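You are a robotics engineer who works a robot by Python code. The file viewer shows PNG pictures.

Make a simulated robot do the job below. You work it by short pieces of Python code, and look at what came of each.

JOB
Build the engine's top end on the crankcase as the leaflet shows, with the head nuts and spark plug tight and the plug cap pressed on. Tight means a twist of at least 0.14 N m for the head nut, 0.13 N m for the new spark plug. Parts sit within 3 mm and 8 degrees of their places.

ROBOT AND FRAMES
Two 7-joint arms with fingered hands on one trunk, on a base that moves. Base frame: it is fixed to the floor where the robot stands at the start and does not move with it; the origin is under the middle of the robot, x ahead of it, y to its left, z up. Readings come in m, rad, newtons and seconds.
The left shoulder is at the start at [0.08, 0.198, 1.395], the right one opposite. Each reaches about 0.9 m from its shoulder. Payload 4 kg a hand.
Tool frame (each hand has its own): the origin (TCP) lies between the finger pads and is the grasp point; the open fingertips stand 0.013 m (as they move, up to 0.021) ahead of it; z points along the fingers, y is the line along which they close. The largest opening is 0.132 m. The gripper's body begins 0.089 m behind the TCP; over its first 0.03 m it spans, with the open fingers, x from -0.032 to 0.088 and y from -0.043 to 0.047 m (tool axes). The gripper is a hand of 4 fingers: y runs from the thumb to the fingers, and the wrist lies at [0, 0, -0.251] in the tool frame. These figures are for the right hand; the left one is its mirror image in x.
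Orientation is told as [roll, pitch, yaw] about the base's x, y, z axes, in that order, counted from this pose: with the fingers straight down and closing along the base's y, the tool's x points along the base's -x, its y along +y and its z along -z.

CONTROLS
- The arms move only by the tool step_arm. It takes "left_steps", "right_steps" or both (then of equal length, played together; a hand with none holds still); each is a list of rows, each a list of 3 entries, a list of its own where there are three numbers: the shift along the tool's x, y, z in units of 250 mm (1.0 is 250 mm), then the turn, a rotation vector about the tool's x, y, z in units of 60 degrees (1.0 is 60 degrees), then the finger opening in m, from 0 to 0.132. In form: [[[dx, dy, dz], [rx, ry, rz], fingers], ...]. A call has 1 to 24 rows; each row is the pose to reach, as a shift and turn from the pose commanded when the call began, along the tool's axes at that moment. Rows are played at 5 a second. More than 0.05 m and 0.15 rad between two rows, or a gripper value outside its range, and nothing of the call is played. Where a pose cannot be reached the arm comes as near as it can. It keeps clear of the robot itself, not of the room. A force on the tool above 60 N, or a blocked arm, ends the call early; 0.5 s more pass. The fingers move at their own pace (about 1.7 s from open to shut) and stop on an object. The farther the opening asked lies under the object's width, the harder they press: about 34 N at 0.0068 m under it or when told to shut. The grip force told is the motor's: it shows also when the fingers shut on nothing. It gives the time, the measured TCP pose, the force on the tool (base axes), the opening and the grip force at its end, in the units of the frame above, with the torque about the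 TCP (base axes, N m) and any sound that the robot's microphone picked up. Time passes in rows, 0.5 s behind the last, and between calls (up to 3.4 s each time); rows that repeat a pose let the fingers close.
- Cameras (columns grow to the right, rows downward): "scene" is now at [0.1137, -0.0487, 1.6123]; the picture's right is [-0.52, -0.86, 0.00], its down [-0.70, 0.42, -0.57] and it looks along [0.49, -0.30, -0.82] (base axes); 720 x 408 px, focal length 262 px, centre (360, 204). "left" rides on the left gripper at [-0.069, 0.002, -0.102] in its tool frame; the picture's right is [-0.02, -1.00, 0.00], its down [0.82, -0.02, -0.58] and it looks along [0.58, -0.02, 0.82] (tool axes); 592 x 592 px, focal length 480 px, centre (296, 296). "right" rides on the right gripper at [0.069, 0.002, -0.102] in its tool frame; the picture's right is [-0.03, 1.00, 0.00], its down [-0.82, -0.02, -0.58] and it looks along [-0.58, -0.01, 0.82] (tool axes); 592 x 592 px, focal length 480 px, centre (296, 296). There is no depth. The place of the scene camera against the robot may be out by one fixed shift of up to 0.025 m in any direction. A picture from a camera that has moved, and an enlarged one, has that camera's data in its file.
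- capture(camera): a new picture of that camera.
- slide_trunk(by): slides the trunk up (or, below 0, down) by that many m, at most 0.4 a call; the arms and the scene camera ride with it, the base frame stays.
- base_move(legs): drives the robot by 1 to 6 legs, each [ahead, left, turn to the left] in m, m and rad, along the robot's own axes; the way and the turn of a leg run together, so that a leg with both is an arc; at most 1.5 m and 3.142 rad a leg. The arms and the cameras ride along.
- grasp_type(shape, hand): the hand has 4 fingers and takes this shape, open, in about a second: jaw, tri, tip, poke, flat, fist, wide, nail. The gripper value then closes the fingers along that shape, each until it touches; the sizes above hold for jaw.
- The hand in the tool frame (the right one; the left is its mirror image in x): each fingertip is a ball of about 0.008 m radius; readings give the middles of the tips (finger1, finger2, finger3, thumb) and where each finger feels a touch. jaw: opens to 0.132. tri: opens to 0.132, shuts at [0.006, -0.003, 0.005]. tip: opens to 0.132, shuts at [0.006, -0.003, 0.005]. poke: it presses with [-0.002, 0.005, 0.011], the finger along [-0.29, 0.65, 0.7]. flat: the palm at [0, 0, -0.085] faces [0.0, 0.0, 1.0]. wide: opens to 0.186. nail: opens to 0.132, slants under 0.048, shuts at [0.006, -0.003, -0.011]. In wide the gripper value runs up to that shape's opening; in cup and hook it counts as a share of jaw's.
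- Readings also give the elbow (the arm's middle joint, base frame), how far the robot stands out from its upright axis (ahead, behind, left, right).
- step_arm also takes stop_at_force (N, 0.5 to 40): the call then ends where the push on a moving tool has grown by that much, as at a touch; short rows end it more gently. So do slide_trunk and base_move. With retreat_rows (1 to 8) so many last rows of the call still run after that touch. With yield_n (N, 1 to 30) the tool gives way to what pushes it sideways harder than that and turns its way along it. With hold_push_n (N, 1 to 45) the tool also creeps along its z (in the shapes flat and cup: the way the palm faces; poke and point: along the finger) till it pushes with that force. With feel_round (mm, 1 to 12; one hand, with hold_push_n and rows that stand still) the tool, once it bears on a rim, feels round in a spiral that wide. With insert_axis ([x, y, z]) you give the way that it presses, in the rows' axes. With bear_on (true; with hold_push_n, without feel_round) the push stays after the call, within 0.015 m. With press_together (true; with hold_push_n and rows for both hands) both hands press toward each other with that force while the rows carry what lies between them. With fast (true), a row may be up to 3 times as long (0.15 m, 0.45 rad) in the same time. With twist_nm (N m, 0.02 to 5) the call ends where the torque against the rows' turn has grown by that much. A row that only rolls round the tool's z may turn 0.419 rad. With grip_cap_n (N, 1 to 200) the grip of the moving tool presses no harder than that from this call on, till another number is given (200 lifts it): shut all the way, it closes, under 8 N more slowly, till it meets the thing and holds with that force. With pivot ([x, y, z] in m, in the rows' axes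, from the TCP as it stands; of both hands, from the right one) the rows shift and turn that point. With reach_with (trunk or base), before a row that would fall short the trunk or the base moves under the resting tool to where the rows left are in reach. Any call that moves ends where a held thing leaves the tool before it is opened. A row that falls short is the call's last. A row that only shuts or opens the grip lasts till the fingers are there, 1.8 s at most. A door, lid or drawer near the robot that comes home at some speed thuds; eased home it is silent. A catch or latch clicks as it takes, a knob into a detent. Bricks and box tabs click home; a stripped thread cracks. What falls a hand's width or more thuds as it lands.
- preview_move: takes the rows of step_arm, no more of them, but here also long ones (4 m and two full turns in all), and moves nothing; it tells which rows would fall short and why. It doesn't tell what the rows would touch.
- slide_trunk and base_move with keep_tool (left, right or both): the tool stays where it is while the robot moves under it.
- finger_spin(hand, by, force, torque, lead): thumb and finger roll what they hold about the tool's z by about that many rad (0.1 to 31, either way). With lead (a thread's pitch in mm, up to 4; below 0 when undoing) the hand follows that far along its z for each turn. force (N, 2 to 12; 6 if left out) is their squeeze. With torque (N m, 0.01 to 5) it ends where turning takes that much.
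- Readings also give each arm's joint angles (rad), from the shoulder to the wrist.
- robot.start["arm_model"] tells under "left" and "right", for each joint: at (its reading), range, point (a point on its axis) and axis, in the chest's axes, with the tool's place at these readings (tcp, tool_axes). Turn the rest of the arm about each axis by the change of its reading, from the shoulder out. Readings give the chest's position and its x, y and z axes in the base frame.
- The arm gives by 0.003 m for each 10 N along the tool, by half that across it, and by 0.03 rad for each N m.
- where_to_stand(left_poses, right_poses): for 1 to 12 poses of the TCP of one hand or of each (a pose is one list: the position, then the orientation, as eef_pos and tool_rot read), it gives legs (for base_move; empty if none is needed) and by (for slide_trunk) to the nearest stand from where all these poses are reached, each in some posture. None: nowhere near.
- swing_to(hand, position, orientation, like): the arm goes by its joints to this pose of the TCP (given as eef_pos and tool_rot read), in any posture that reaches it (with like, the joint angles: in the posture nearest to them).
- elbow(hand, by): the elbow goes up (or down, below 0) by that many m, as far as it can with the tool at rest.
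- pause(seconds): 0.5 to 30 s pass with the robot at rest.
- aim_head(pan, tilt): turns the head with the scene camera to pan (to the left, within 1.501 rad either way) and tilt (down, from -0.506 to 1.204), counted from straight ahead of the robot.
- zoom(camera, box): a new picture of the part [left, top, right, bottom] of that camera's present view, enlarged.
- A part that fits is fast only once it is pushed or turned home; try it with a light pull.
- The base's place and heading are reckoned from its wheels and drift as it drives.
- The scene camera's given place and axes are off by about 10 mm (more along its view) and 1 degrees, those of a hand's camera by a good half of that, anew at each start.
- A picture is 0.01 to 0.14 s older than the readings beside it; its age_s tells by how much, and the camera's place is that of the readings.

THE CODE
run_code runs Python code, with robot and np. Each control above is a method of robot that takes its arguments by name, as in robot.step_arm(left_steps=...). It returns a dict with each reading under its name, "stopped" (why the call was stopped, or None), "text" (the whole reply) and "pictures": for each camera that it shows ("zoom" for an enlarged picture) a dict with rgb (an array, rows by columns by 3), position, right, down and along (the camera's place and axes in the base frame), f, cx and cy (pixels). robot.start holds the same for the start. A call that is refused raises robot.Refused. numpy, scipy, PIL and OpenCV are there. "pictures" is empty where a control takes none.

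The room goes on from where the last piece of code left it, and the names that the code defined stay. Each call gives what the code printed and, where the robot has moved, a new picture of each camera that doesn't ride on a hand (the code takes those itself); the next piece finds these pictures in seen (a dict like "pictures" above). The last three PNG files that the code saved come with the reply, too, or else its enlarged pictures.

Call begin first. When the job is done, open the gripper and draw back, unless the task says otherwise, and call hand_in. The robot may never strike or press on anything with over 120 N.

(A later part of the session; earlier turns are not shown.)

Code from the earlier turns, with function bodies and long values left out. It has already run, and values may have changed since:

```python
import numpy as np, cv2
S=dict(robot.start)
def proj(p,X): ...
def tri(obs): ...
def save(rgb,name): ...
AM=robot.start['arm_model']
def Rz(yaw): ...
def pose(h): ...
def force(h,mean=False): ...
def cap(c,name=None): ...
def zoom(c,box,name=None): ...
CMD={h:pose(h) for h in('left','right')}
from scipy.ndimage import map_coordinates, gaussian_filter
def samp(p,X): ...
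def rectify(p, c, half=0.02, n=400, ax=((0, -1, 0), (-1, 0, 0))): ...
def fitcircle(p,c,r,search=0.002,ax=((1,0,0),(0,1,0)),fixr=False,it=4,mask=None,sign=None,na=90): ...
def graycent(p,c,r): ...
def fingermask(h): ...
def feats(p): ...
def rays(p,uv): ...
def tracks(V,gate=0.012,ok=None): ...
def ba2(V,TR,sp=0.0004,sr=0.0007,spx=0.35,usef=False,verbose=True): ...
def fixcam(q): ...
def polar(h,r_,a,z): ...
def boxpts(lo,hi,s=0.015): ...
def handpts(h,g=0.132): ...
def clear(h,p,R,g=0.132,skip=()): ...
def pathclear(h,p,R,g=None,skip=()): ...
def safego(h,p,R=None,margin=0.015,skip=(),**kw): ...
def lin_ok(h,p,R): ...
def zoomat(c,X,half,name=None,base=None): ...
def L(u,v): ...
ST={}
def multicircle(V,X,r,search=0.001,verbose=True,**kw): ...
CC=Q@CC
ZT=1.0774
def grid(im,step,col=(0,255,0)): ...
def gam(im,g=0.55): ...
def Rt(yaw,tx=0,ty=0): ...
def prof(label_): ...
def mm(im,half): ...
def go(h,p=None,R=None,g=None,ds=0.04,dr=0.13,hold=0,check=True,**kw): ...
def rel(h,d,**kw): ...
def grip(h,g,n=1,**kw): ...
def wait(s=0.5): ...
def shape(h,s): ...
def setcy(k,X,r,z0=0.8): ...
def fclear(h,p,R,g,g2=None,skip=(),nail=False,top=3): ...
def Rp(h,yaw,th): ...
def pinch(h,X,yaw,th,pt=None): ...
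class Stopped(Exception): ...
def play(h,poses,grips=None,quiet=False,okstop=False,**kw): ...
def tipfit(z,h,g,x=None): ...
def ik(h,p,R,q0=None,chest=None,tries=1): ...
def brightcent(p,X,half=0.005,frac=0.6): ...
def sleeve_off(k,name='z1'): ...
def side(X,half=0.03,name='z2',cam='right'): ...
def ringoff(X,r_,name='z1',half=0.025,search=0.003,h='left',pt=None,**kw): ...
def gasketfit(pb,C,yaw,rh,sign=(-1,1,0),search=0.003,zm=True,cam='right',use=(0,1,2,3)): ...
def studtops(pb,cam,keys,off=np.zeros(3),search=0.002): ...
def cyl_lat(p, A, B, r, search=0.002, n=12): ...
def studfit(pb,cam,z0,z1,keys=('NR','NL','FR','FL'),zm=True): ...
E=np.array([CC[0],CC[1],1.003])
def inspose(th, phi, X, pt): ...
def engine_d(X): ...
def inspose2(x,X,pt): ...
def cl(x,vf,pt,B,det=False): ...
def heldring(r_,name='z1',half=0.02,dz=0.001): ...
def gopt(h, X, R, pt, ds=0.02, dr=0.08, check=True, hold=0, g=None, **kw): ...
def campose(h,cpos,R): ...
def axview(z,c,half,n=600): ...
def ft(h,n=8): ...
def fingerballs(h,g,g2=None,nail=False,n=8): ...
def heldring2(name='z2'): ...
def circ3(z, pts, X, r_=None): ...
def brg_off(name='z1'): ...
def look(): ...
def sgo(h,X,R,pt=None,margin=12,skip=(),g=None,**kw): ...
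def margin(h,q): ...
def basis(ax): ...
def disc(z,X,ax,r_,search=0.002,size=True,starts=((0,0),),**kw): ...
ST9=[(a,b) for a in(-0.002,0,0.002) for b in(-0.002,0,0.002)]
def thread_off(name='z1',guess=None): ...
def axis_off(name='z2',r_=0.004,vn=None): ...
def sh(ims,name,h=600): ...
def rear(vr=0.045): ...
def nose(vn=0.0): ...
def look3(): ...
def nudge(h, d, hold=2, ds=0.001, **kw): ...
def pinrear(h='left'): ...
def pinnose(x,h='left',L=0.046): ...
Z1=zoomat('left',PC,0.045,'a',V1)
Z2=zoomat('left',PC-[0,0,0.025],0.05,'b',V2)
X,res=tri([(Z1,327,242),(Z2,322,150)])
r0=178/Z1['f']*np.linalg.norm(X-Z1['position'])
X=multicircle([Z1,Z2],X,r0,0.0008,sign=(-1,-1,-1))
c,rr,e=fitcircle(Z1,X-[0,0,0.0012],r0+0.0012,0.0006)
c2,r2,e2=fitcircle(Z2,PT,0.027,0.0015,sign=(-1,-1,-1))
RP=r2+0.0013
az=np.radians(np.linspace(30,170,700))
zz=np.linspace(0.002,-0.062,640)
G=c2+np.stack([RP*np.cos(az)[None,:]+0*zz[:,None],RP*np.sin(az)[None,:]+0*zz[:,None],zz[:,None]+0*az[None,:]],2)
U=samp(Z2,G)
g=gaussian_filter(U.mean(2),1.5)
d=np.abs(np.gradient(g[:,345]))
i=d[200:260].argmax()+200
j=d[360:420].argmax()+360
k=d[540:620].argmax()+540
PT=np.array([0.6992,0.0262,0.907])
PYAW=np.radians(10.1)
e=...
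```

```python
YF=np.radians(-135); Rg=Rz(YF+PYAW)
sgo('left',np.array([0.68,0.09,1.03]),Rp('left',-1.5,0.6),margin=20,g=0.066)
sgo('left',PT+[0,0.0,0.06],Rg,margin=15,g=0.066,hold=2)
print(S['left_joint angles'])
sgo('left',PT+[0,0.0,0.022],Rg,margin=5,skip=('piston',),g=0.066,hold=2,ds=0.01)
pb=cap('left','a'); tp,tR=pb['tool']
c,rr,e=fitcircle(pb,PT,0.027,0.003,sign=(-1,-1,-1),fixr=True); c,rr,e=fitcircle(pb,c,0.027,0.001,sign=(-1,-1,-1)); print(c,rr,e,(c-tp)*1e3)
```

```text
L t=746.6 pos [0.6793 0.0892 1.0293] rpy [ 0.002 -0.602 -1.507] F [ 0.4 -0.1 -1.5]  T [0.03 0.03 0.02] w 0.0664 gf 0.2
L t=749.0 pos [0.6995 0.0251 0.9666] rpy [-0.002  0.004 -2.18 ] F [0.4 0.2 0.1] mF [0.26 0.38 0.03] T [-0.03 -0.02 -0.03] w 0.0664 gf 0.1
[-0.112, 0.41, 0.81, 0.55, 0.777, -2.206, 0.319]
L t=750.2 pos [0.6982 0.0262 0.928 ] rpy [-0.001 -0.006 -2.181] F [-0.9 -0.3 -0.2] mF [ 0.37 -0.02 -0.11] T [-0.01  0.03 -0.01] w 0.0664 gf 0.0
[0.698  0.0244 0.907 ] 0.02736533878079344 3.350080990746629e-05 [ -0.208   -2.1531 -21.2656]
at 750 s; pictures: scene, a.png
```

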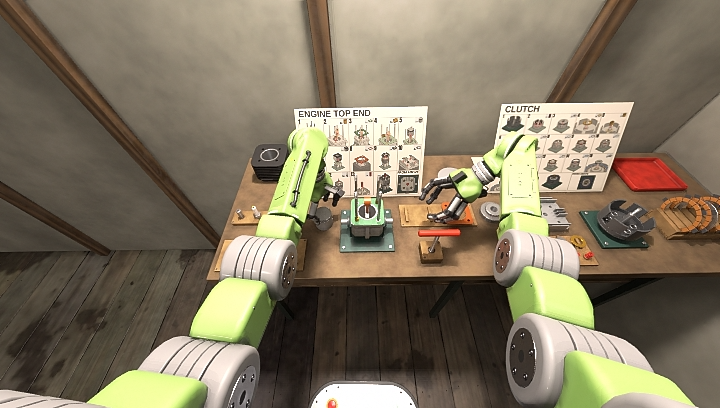

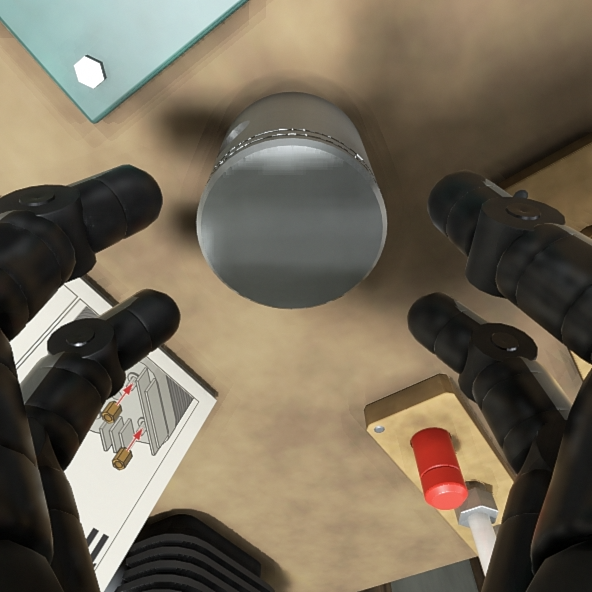

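```python
z=zoomat('left',PT,0.034,None,pb); tp,tR=z['tool']
c,rr,e=fitcircle(z,PT-[0,0,0.0013],0.0283,0.0025,fixr=True); c,rr,e=fitcircle(z,c,0.0283,0.0006); print(c,rr,e,(c-tp)*1e3)
d=c-tp; d[2]=0
assert np.linalg.norm(d)<0.004
nudge('left',d,hold=1,quiet=True)
r=nudge('left',[0,0,0.901-CMD['left'][0][2]],ds=0.004,hold=2,stop_at_force=4)
assert not r['stopped']
pb=cap('left','a')
```

```text
[0.6978 0.0251 0.9057] 0.028385767049583427 3.236191187148357e-05 [ -0.4432  -1.4574 -22.5656]
L t=752.9 pos [0.6977 0.0241 0.9008] rpy [-0.001 -0.006 -2.181] F [ 0.8 -0.4 -0.7] mF [ 0.26  0.2  -0.26] T [-0.    0.02  0.04] w 0.0664 gf 0.0
at 753 s; pictures: scene, a.png
```

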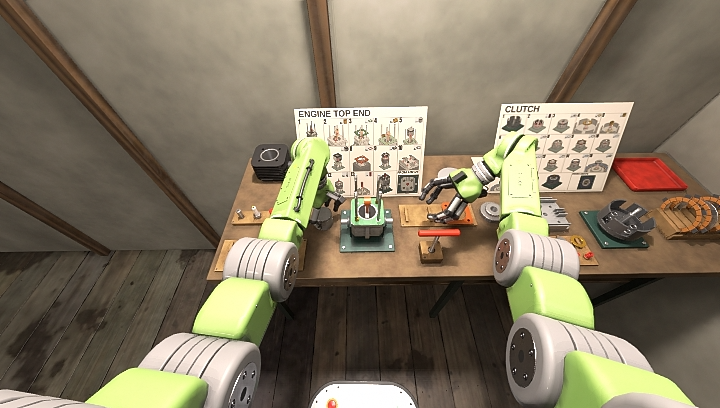

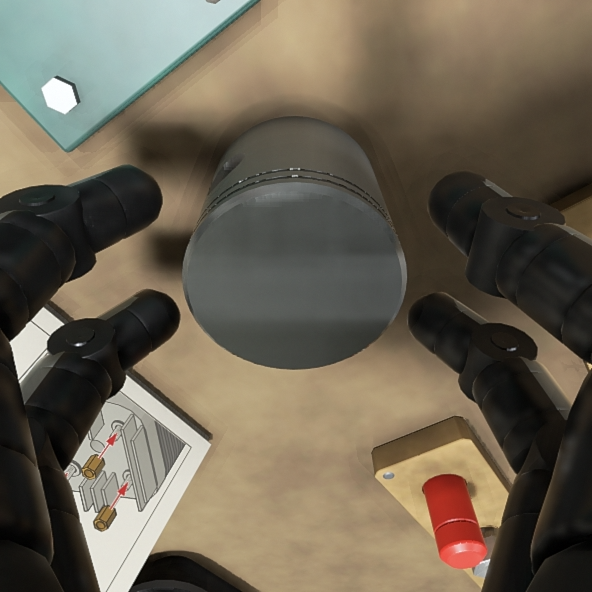

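```python
r=play('left',[CMD['left']]*2,0.052,quiet=True)
r=play('left',[CMD['left']]*4,0.030,grip_cap_n=12); print(r['left_fingertips'])
pb0=cap('left')
r=nudge('left',[0,0,0.02],ds=0.004,hold=3); print(r['left_fingertips'])
pb=cap('left'); sh([pb0['rgb'],pb['rgb']],'a')
```

```text
L t=756.0 pos [0.6978 0.0247 0.9008] rpy [-0.001 -0.006 -2.181] F [-0.2  0.5 -0.2] mF [ 0.04 -0.05  0.33] T [ 0.   -0.01  0.03] w 0.0415 gf 12.1
   | left_touch: [[-0.0147, 0.0233, 0.0045], [0.0152, 0.0244, 0.005], [0.0144, -0.0245, 0.005], [-0.0159, -0.0226, 0.0041]]
[[-0.018, 0.0269, 0.0043], [0.0179, 0.0285, 0.0048], [0.0181, -0.028, 0.0046], [-0.019, -0.0272, 0.0036]]
L t=757.7 pos [0.6987 0.0257 0.9205] rpy [-0.001 -0.006 -2.181] F [-0.1  0.2 -2.1] mF [-0.18 -0.11 -1.57] T [-0.01 -0.01 -0.06] w 0.0415 gf 13.0
   | left_touch: [[-0.0154, 0.0229, 0.004], [0.0153, 0.0251, 0.0046], [0.0159, -0.0241, 0.0045], [-0.016, -0.0218, 0.0039]]
[[-0.018, 0.0269, 0.0043], [0.0179, 0.0285, 0.0048], [0.0181, -0.028, 0.0046], [-0.019, -0.0272, 0.0036]]
at 758 s; pictures: scene, a.png
```

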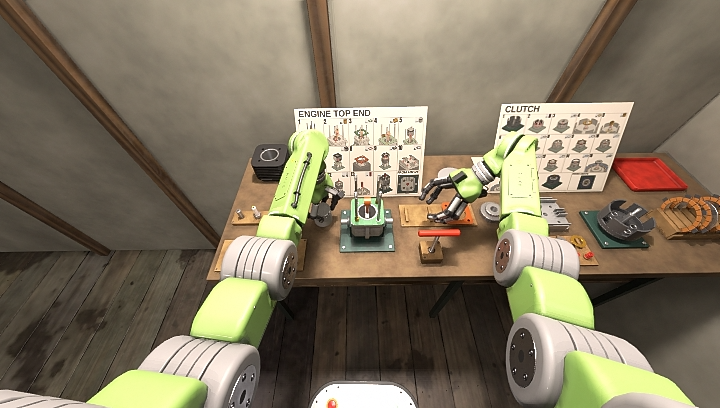

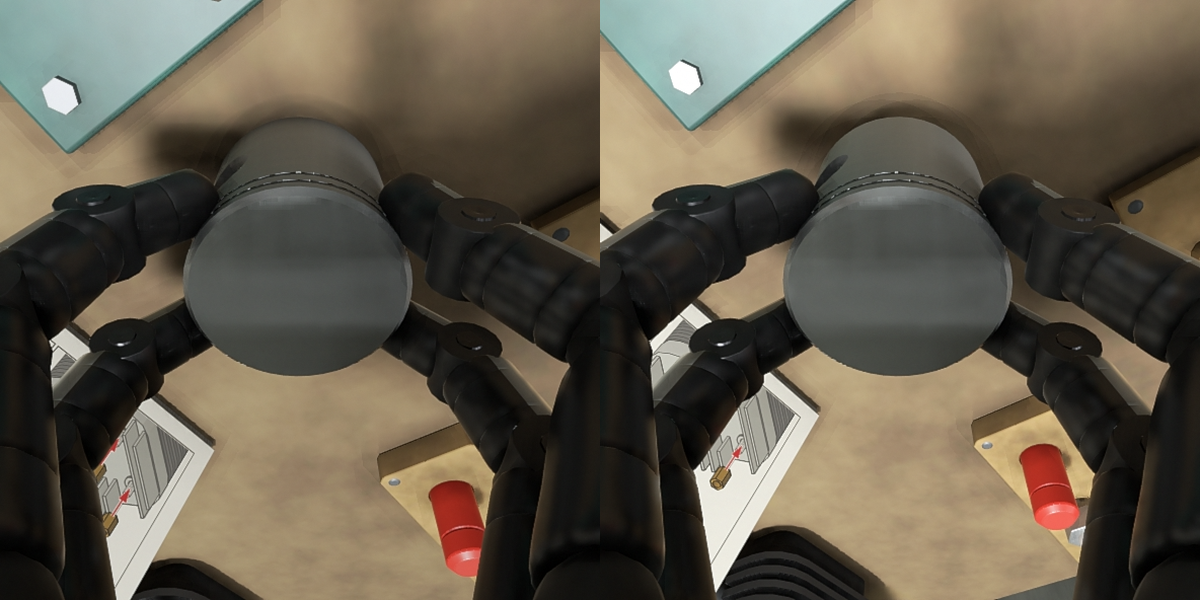

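```python
def piston_in_hand():
    pb=cap('left'); tp,tR=pb['tool']; z=zoomat('left',tp+tR@[0,0,0.008],0.036,None,pb)
    ax=(tR[:,0],tR[:,1])
    c,rr,e=fitcircle(z,tp+tR@[0,0,-0.0075],0.0283,0.002,ax=ax,fixr=True,mask=lambda t:np.cos(t)>-0.4); c,rr,e=fitcircle(z,c,0.0283,0.0006,ax=ax,mask=lambda t:np.cos(t)>-0.4)
    c2=z['position']+(c-z['position'])*0.0283/rr; t=tR.T@(c2-tp)
    cb,rb,eb=fitcircle(z,tp+tR@(t+[0,0,0.0547]),0.0283,0.002,ax=ax,fixr=True,mask=lambda t:np.cos(t)<-0.5)
    b=tR.T@(cb-tp); print('top',(t*1e3).round(2),'r %.2f e %.3f'%(rr*1e3,e*1e3),'bottom',(b*1e3).round(2),'e %.3f'%(eb*1e3)); return t,b
t_,b_=piston_in_hand()
tl,Rl=pose('left')
sgo('left',np.array([0.685,0.03,1.14]),Rz(YF),margin=10,skip=('piston',))
print(S['left_joint angles'])
```

```text
top [ 0.68 -0.04 -5.07] r 27.61 e 0.017 bottom [ 0.69 -0.23 49.63] e 0.015
L t=759.9 pos [0.685  0.0288 1.1407] rpy [ 0.001 -0.002 -2.354] F [ 0.3 -0.4 -2.3]  T [0.03 0.04 0.03] w 0.0404 gf 12.1
   | left_touch: [[-0.0149, 0.0216, 0.0039], [0.0159, 0.0242, 0.0056], [0.0157, -0.0241, 0.0052], [-0.015, -0.0224, 0.0047]]
[-0.105, 0.492, 1.312, 0.197, 1.11, -2.655, 0.466]
at 760 s; pictures: scene, 1630_zoom.png
```

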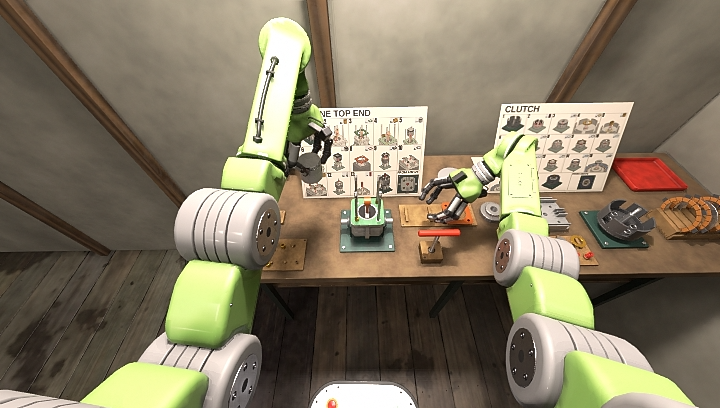

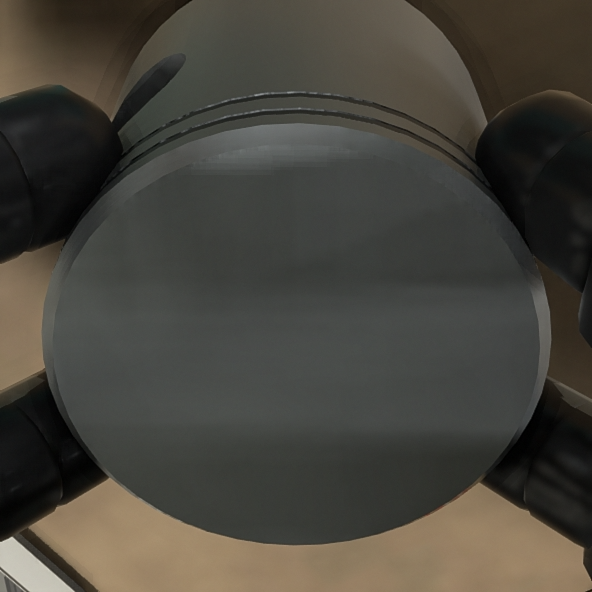

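```python
PH=np.array([0.0007,-0.0001,0.0229])  # pin hole centre in the tool
RF=Rz(YF)
sgo('left',E+[0,0,0.115],RF,PH,margin=10,skip=('piston',),hold=2)
print(S['left_joint angles'])
pr=cap('right'); z=zoomat('right',E+[0,0,0.105],0.045,None,pr)
sh([pr['rgb'][::-1,::-1],gam(z['rgb'][::-1,::-1])],'a')
pb=cap('left','b')
```

```text
L t=761.7 pos [ 0.666  -0.1139  1.1414] rpy [ 0.001  0.    -2.353] F [ 0.2  0.  -1.5] mF [ 0.36 -0.35 -1.84] T [-0.01 -0.01  0.03] w 0.0404 gf 12.0
   | left_touch: [[-0.0153, 0.022, 0.0038], [0.0156, 0.0243, 0.0044], [0.0161, -0.0236, 0.0046], [-0.0151, -0.0219, 0.0058]]
[-0.372, 0.625, 1.213, 0.11, 1.004, -2.525, 0.627]
at 762 s; pictures: scene, a.png, b.png
```

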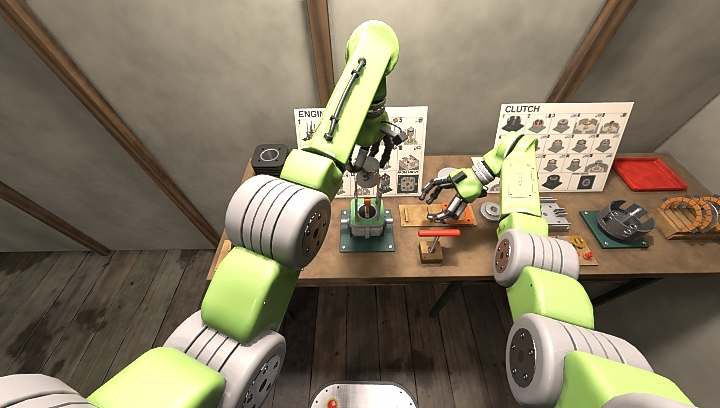

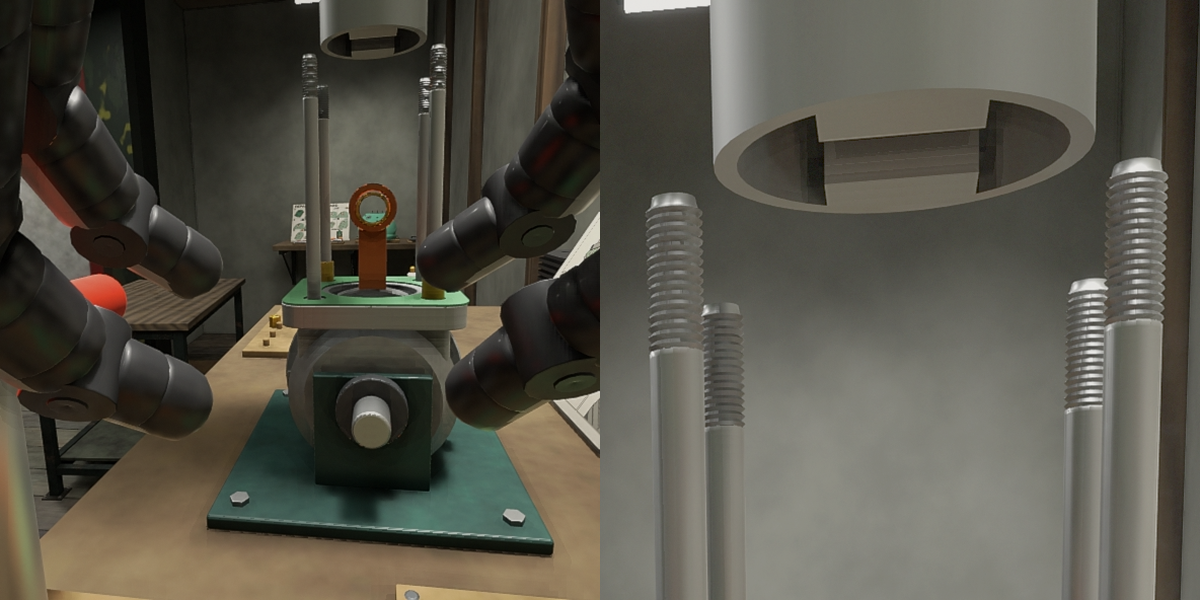

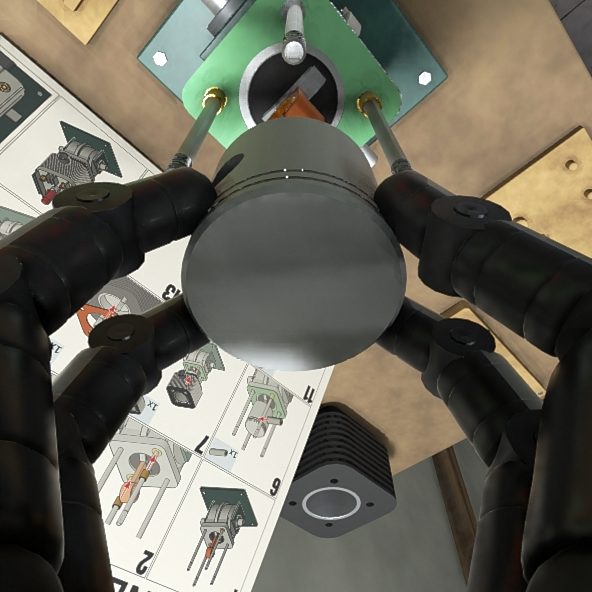

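```python
tl,Rl=pose('left'); B=tl+Rl@[0.0007,-0.0002,0.0497]
z=zoomat('right',B,0.034,None,pr)
c,rr,e=fitcircle(z,B,0.0283,0.003,fixr=True,mask=lambda t:np.sin(t)>0.3); print((c-B)*1e3,e)
im=rectify(z,B,0.04,800,((1,0,0),(0,1,0)))
save(grid(gam(im,0.6),50),'a.png'); save(gam(z['rgb'][::-1,::-1],0.6),'b.png')
```

```text
[-0.8548 -0.2011  0.    ] 0.00011431635977510873
at 762 s; pictures: a.png, b.png
```

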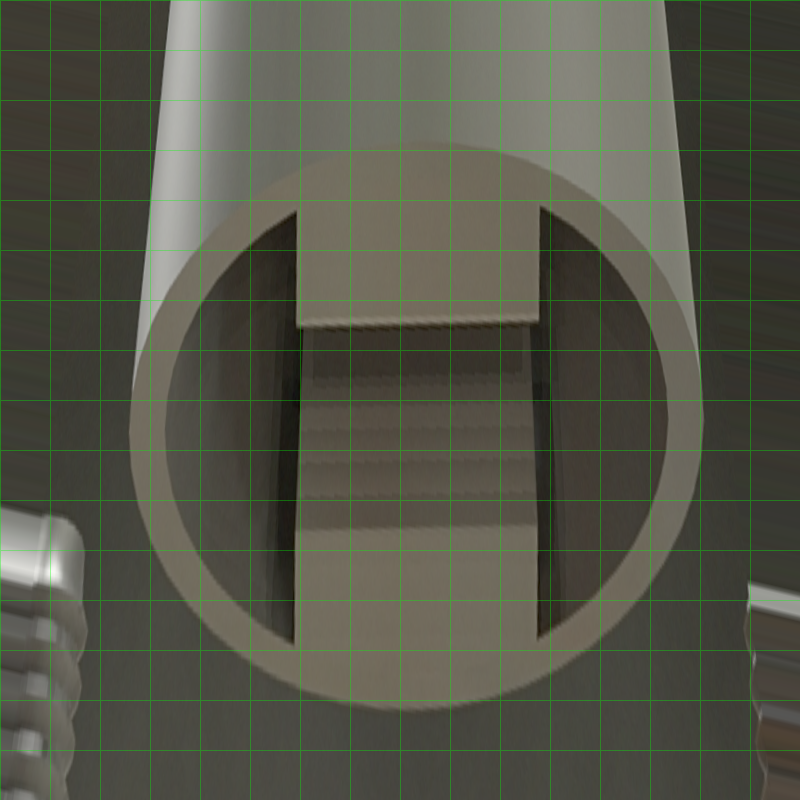

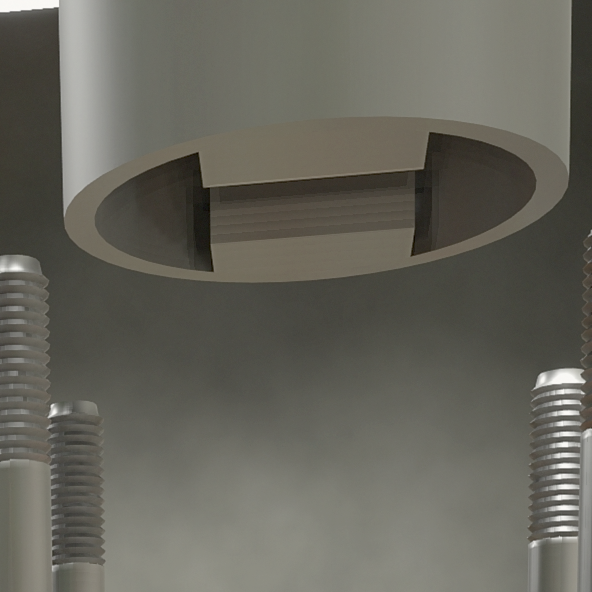

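```python
r=gopt('left',E+[0,0,0.074],RF,PH,ds=0.008,hold=2,stop_at_force=4)
pb=cap('left','b'); pr=cap('right'); z=zoomat('right',E+[0,0,0.04],0.06,None,pr); zs=zoom('scene',[330,165,405,225])
sh([gam(z['rgb'][::-1,::-1]),zs['rgb']],'a')
```

```text
L t=764.6 pos [ 0.6679 -0.1143  1.099 ] rpy [-0.004  0.003 -2.36 ] F [-0.4  0.4 -2.2] mF [-0.31  0.14 -1.47] T [ 0.   -0.01  0.01] w 0.0404 gf 12.0
   | left_touch: [[-0.0147, 0.0221, 0.0039], [0.0159, 0.0248, 0.0045], [0.016, -0.0232, 0.005], [-0.0148, -0.0213, 0.0047]]
at 765 s; pictures: scene, b.png, a.png
```

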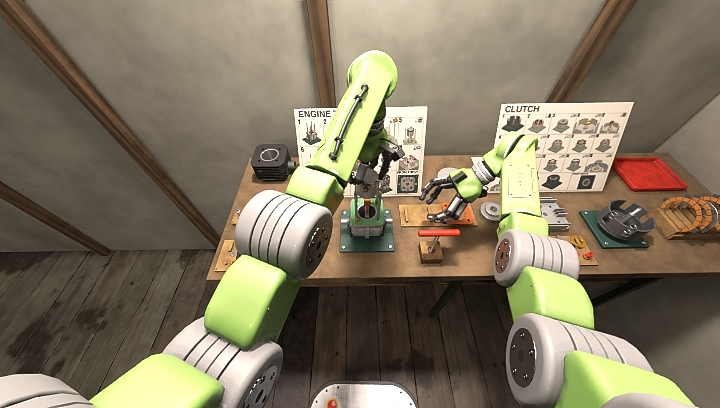

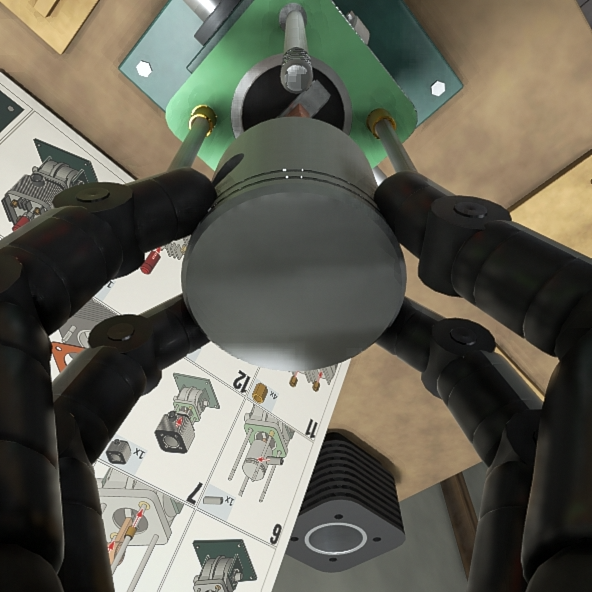

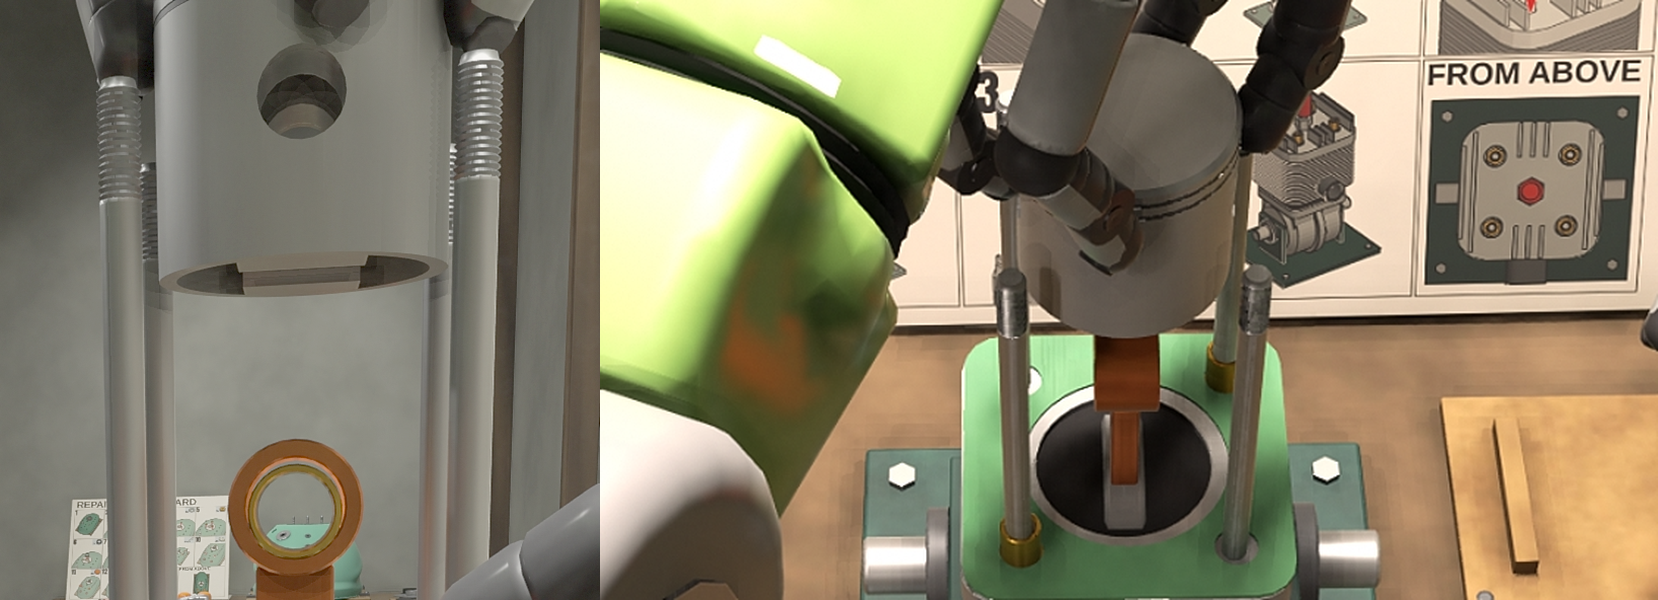

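```python
def pist_off(show=True):
    pb=cap('left'); tp,tR=pb['tool']; H=tp+tR@PH
    out={}
    # right camera: piston outline against the eye
    pr=cap('right'); z=zoomat('right',(H+E)/2,0.06 if H[2]>1.04 else 0.045,None,pr)
    o,n_,q=cyl_lat(z,H-[0,0,0.024],H-[0,0,0.004],0.0283,0.003); pu=(H+o*n_)[0]
    st=[]
    for k in('NR','FR'):
        X=ST[k]*[1,1,0]; o2,n2,q2=cyl_lat(z,X+[0,0,H[2]-0.024],X+[0,0,min(H[2]-0.004,1.055)],0.004,0.002); st.append((o2*n2)[0])
    print('pose says',((H-E)*1e3).round(2),'right cam: piston u %.2f studs %s'%((pu-E[0])*1e3,np.round(np.array(st)*1e3,2)))
    # scene camera
    zs=zoom('scene',[335,165,400,225])
    return z,zs,pb
z,zs,pb=pist_off()
zl=zoomat('left',[*ST['NR'][:2],ZT],0.01,'b',pb); tp,tR=pb['tool']
c,rr,e=fitcircle(zl,[*ST['NR'][:2],ZT],0.003,0.002,fixr=True); c,rr,e=fitcircle(zl,c,0.003,0.0005); print('NR top',(c-[*ST['NR'][:2],ZT])*1e3,rr,e, 'piston',(tp+tR@PH-E)*1e3)
x=studfit(pb,'left',0.972,0.99,keys=('NR','NL','FR'))
save(zs['rgb'],'a.png')
```

```text
pose says [ 0.52 -0.26 72.88] right cam: piston u 0.22 studs [-0.87 -0.79]
NR top [-0.0623 -0.5835  0.    ] 0.0029785705688469438 7.247894133242646e-06 piston [ 0.518  -0.2638 72.8759]
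studs [  0.1017  -1.2383 -11.9095] res [ 0.  0. -0.]
at 765 s; pictures: b.png, a.png
```

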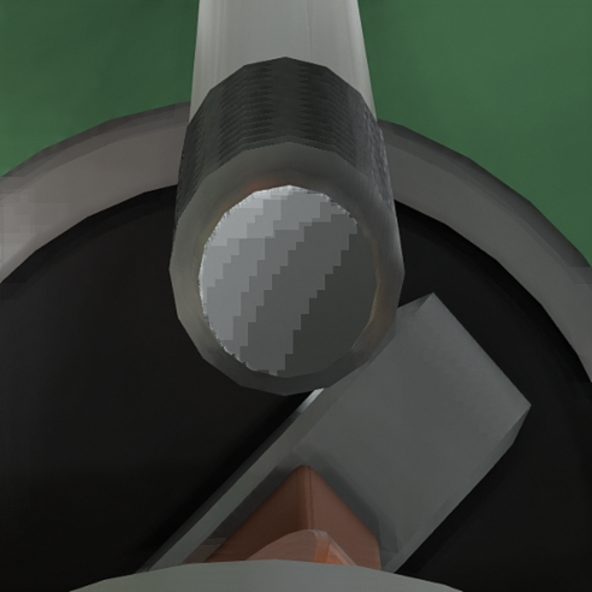

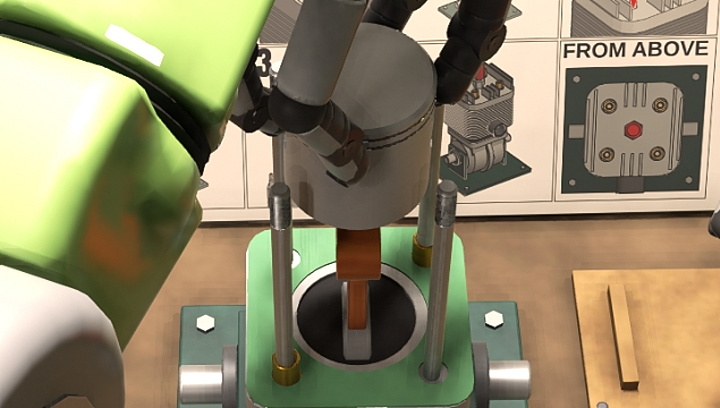

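```python
r=nudge('left',[-0.0007,-0.0003,-0.029],ds=0.003,hold=2,stop_at_force=3)
z,zs,pb=pist_off()
tp,tR=pb['tool']; X=np.array([*ST['NR'][:2],ZT]); print(proj(pb,X))
x=studfit(pb,'left',1.03,1.05,keys=('NR',))
sh([gam(z['rgb'][::-1,::-1]),zs['rgb']],'a'); save(pb['rgb'],'b.png')
```

```text
L t=767.2 pos [ 0.668  -0.1131  1.0699] rpy [-0.002  0.003 -2.36 ] F [ 0.1  0.8 -1.5] mF [-0.24 -0.03 -1.33] T [0.01 0.01 0.  ] w 0.0404 gf 12.0
   | left_touch: [[-0.0162, 0.0214, 0.0031], [0.0159, 0.0238, 0.0052], [0.0151, -0.024, 0.0044], [-0.0146, -0.0222, 0.0052]]
pose says [ 0.44  0.61 43.89] right cam: piston u -0.95 studs [ 0.65 -0.77]
[296.1433 109.3075]
studs [ 0.4905 -0.4618  0.0295] res [0.]
at 767 s; pictures: scene, a.png, b.png
```

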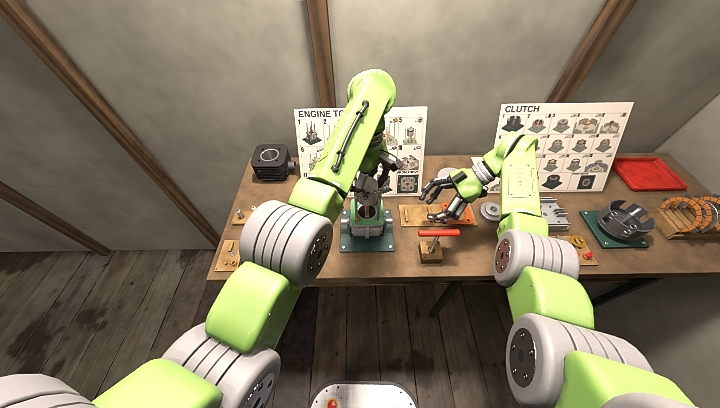

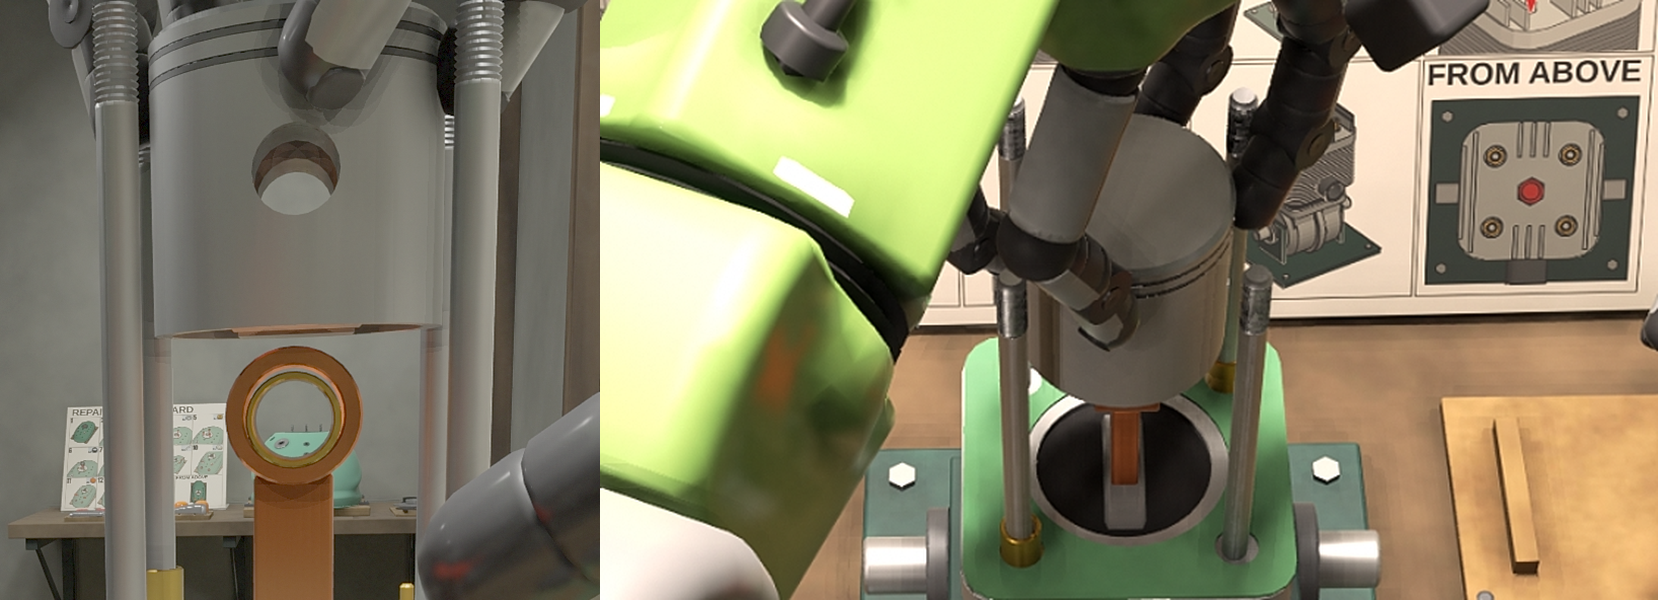

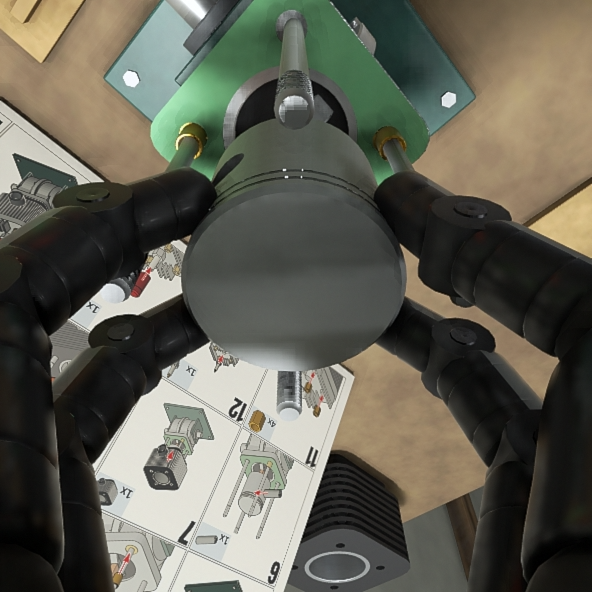

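```python
def tops(pb,cam='left',keys=('NR','FL')):
    o=[]
    for k in keys:
        X=np.array([*ST[k][:2],ZT]); zl=zoomat(cam,X,0.008,None,pb)
        c,rr,e=disc(zl,X,np.array([0,0,1.]),0.003,0.0012,size=False,starts=ST9); print(k,((c-X)*1e3).round(2),'r %.2f e %.3f'%(rr*1e3,e*1e3)); o.append(c-X)
    return np.mean(o,0)
tp,tR=pb['tool']; o=tops(pb); d=(tp+tR@(PH+[0,0,0.027])-E-o); print('skirt off',d*1e3)
r=nudge('left',[0,-np.clip(d[1],-0.0012,0.0012),0],hold=1,quiet=True)
r=nudge('left',[0,0,-0.016],ds=0.0012,hold=2,stop_at_force=2.5)
z,zs,pb=pist_off()
sh([gam(z['rgb'][::-1,::-1]),zs['rgb']],'a')
```

```text
NR [0.58 0.12 0.  ] r 2.98 e 0.010
FL [ 1.34 -0.04  0.  ] r 2.98 e 0.005
skirt off [-0.5054  0.6838 16.8894]
L t=771.2 pos [ 0.6673 -0.1133  1.0529] rpy [-0.002  0.003 -2.36 ] F [ 0.2  0.6 -1.9] mF [-0.2  -0.22 -1.56] T [-0.    0.05  0.01] w 0.0402 gf 11.4
   | left_touch: [[-0.0162, 0.0222, 0.0043], [0.0164, 0.024, 0.005], [0.0155, -0.0239, 0.0046], [-0.0154, -0.0218, 0.005]]
pose says [-0.3   0.53 27.25] right cam: piston u -0.56 studs [ 1.09 -0.67]
at 771 s; pictures: scene, a.png
```

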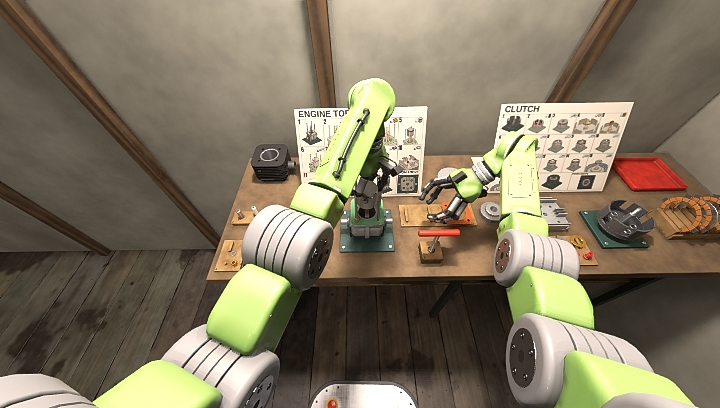

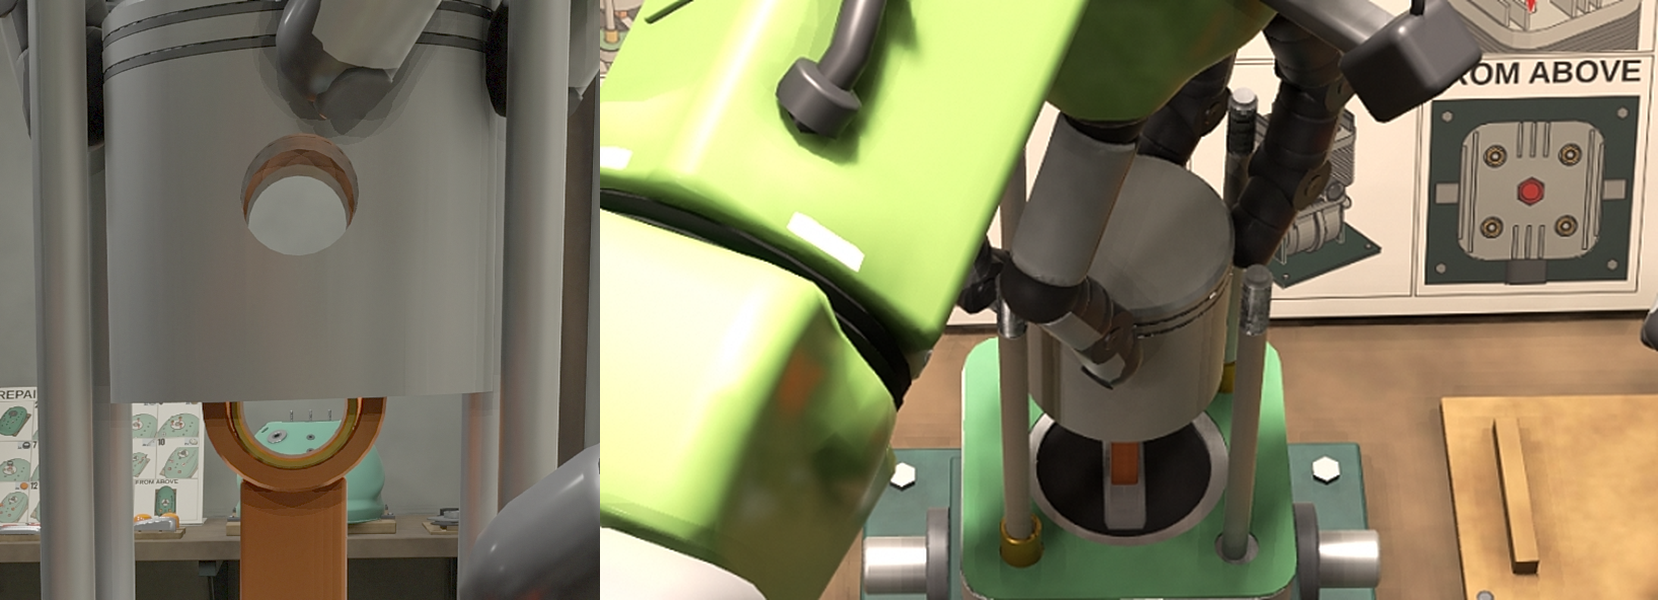

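```python
r=nudge('left',[0,0,-0.023],ds=0.002,hold=2,stop_at_force=2.5)
def thru(half=0.014,n=500):
    z=side(E,0.02,None); return gam(rectify(z,E+[0,-0.028,0],half,n,((1,0,0),(0,0,-1))),0.7),z
i0,z=thru(); tl,Rl=pose('left'); print((tl+Rl@PH-E)*1e3)
if not r['stopped']:
    r=nudge('left',[0,0,-0.003],ds=0.0006,hold=2,stop_at_force=2)
i1,z=thru(); tl,Rl=pose('left'); print((tl+Rl@PH-E)*1e3)
save(np.hstack([i0,i1]),'a.png')
```

```text
L t=774.2 pos [ 0.6667 -0.1132  1.0304] rpy [-0.002  0.003 -2.36 ] F [-0.8  0.  -1.9] mF [ 0.12 -0.43 -1.39] T [-0.02 -0.    0.  ] w 0.0402 gf 11.6
   | left_touch: [[-0.0167, 0.0223, 0.0047], [0.0161, 0.0238, 0.0043], [0.0159, -0.0239, 0.0054], [-0.0164, -0.0222, 0.0049]]
[-0.7501  0.8002  4.5024]
L t=775.8 pos [ 0.667  -0.1138  1.028 ] rpy [-0.004  0.003 -2.36 ] F [ 0.1 -0.1 -2.2] mF [ 0.11  0.23 -1.76] T [-0.02 -0.   -0.05] w 0.0408 gf 12.2
   | left_touch: [[-0.0155, 0.0227, 0.0038], [0.0159, 0.0233, 0.0043], [0.0161, -0.0237, 0.005], [-0.0168, -0.022, 0.0042]]
[-0.4278  0.1969  2.1028]
at 776 s; pictures: scene, a.png
```

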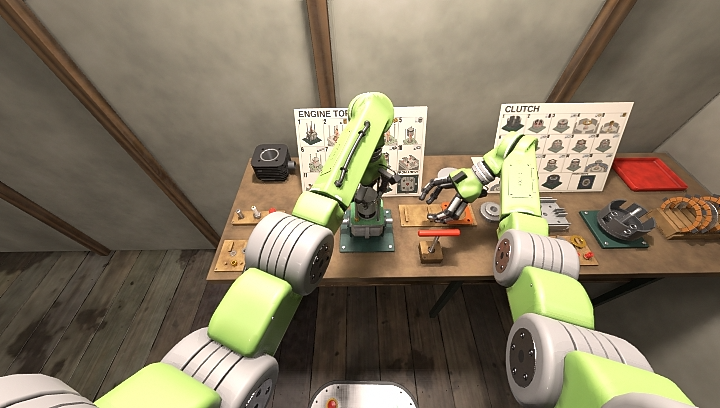

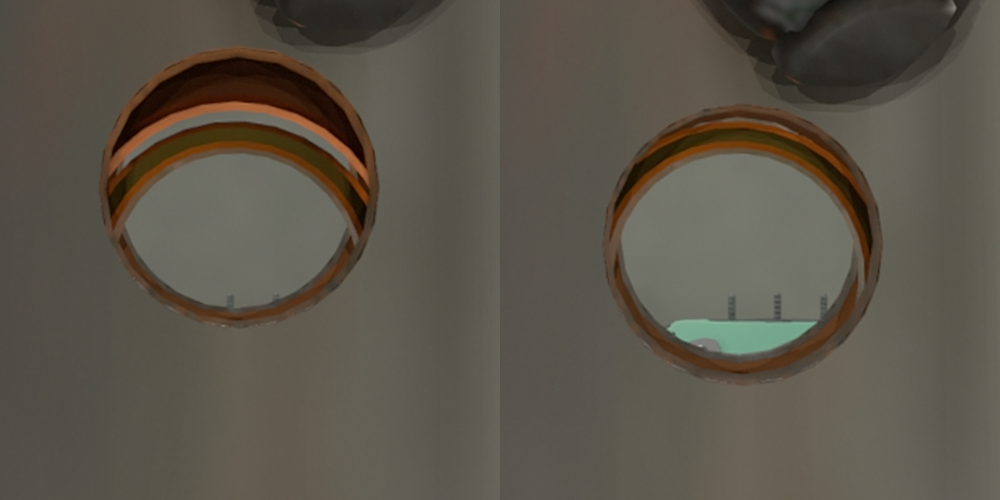

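```python
ims=[]
for i in range(3):
    r=nudge('left',[0,0,-0.0012],ds=0.0004,hold=3,stop_at_force=2)
    im,z=thru(); ims.append(im); tl,Rl=pose('left'); print((tl+Rl@PH-E)*1e3)
    if r['stopped'] or force('left',True)[2]>-0.5: break
save(np.hstack(ims),'a.png')
```

```text
L t=777.5 pos [ 0.6668 -0.1144  1.0253] rpy [-0.002  0.003 -2.36 ] F [ 0.1 -0.4 -0.3] mF [ 0.16  0.16 -1.09] T [ 0.02 -0.04  0.01] w 0.0408 gf 12.1
   | left_touch: [[-0.016, 0.0228, 0.0049], [0.0164, 0.0244, 0.0045], [0.017, -0.0241, 0.0055], [-0.0161, -0.0231, 0.0047]]
[-0.6707 -0.4137 -0.5976]
L t=779.2 pos [ 0.6672 -0.1139  1.0253] rpy [-0.002  0.003 -2.36 ] F [-0.8 -1.6 -1.3] mF [-0.24 -0.81 -0.45] T [-0.06 -0.02  0.  ] w 0.0412 gf 11.5
   | left_touch: [[-0.0158, 0.0226, 0.0053], [0.0158, 0.0238, 0.0037], [0.0157, -0.0232, 0.0052], [-0.0156, -0.0233, 0.0054]]
[-0.2753  0.0899 -0.5976]
at 779 s; pictures: scene, a.png
```

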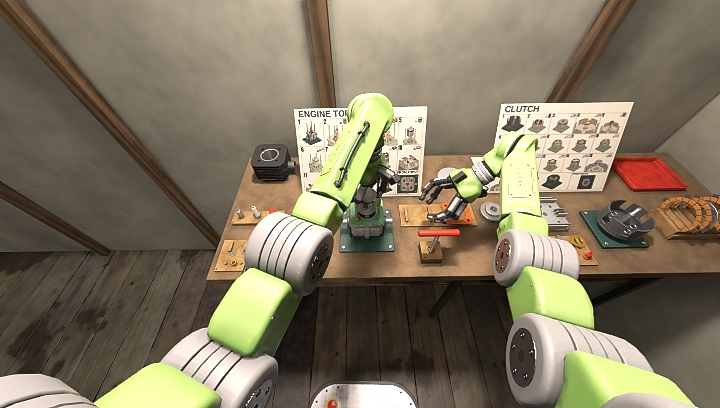

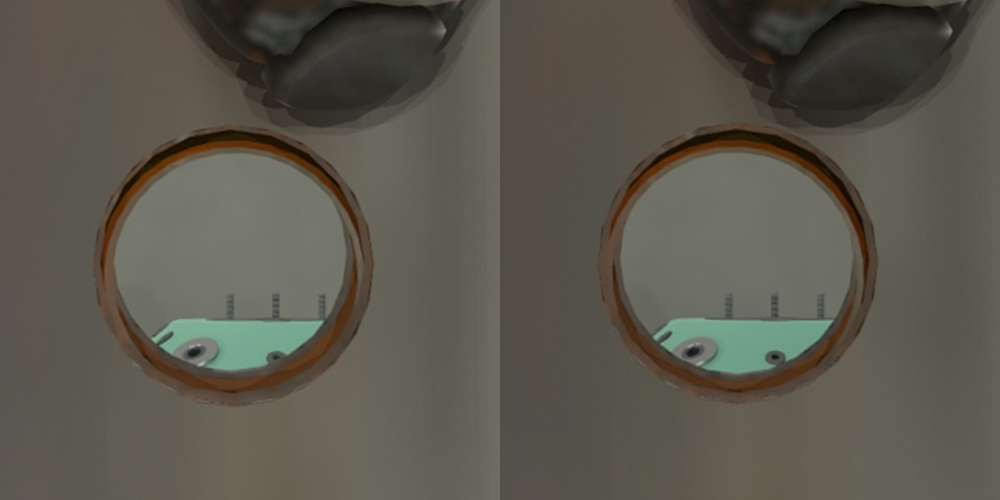

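```python
r=play('left',[CMD['left']]*3,0.054)
im,z=thru(); ims=[im]
r=nudge('left',[0,0,0.02],ds=0.003,hold=2,stop_at_force=3)
im,z=thru(); ims.append(im)
save(np.hstack(ims),'a.png')
pr=cap('right'); z=zoomat('right',E,0.06,None,pr); zs=zoom('scene',[330,165,405,225])
sh([gam(z['rgb'][::-1,::-1]),zs['rgb']],'b')
```

```text
L t=780.8 pos [ 0.6675 -0.1145  1.0248] rpy [-0.002  0.003 -2.36 ] F [ 0.2  0.7 -1.1] mF [-0.32 -0.34  0.28] T [-0.01 -0.01  0.02] w 0.0542 gf 0.1
L t=782.8 pos [ 0.6673 -0.1132  1.045 ] rpy [-0.002  0.003 -2.36 ] F [-0.   1.  -0.3] mF [0.18 0.1  0.46] T [ 0.   -0.01 -0.01] w 0.0542 gf 0.1
at 783 s; pictures: scene, a.png, b.png
```

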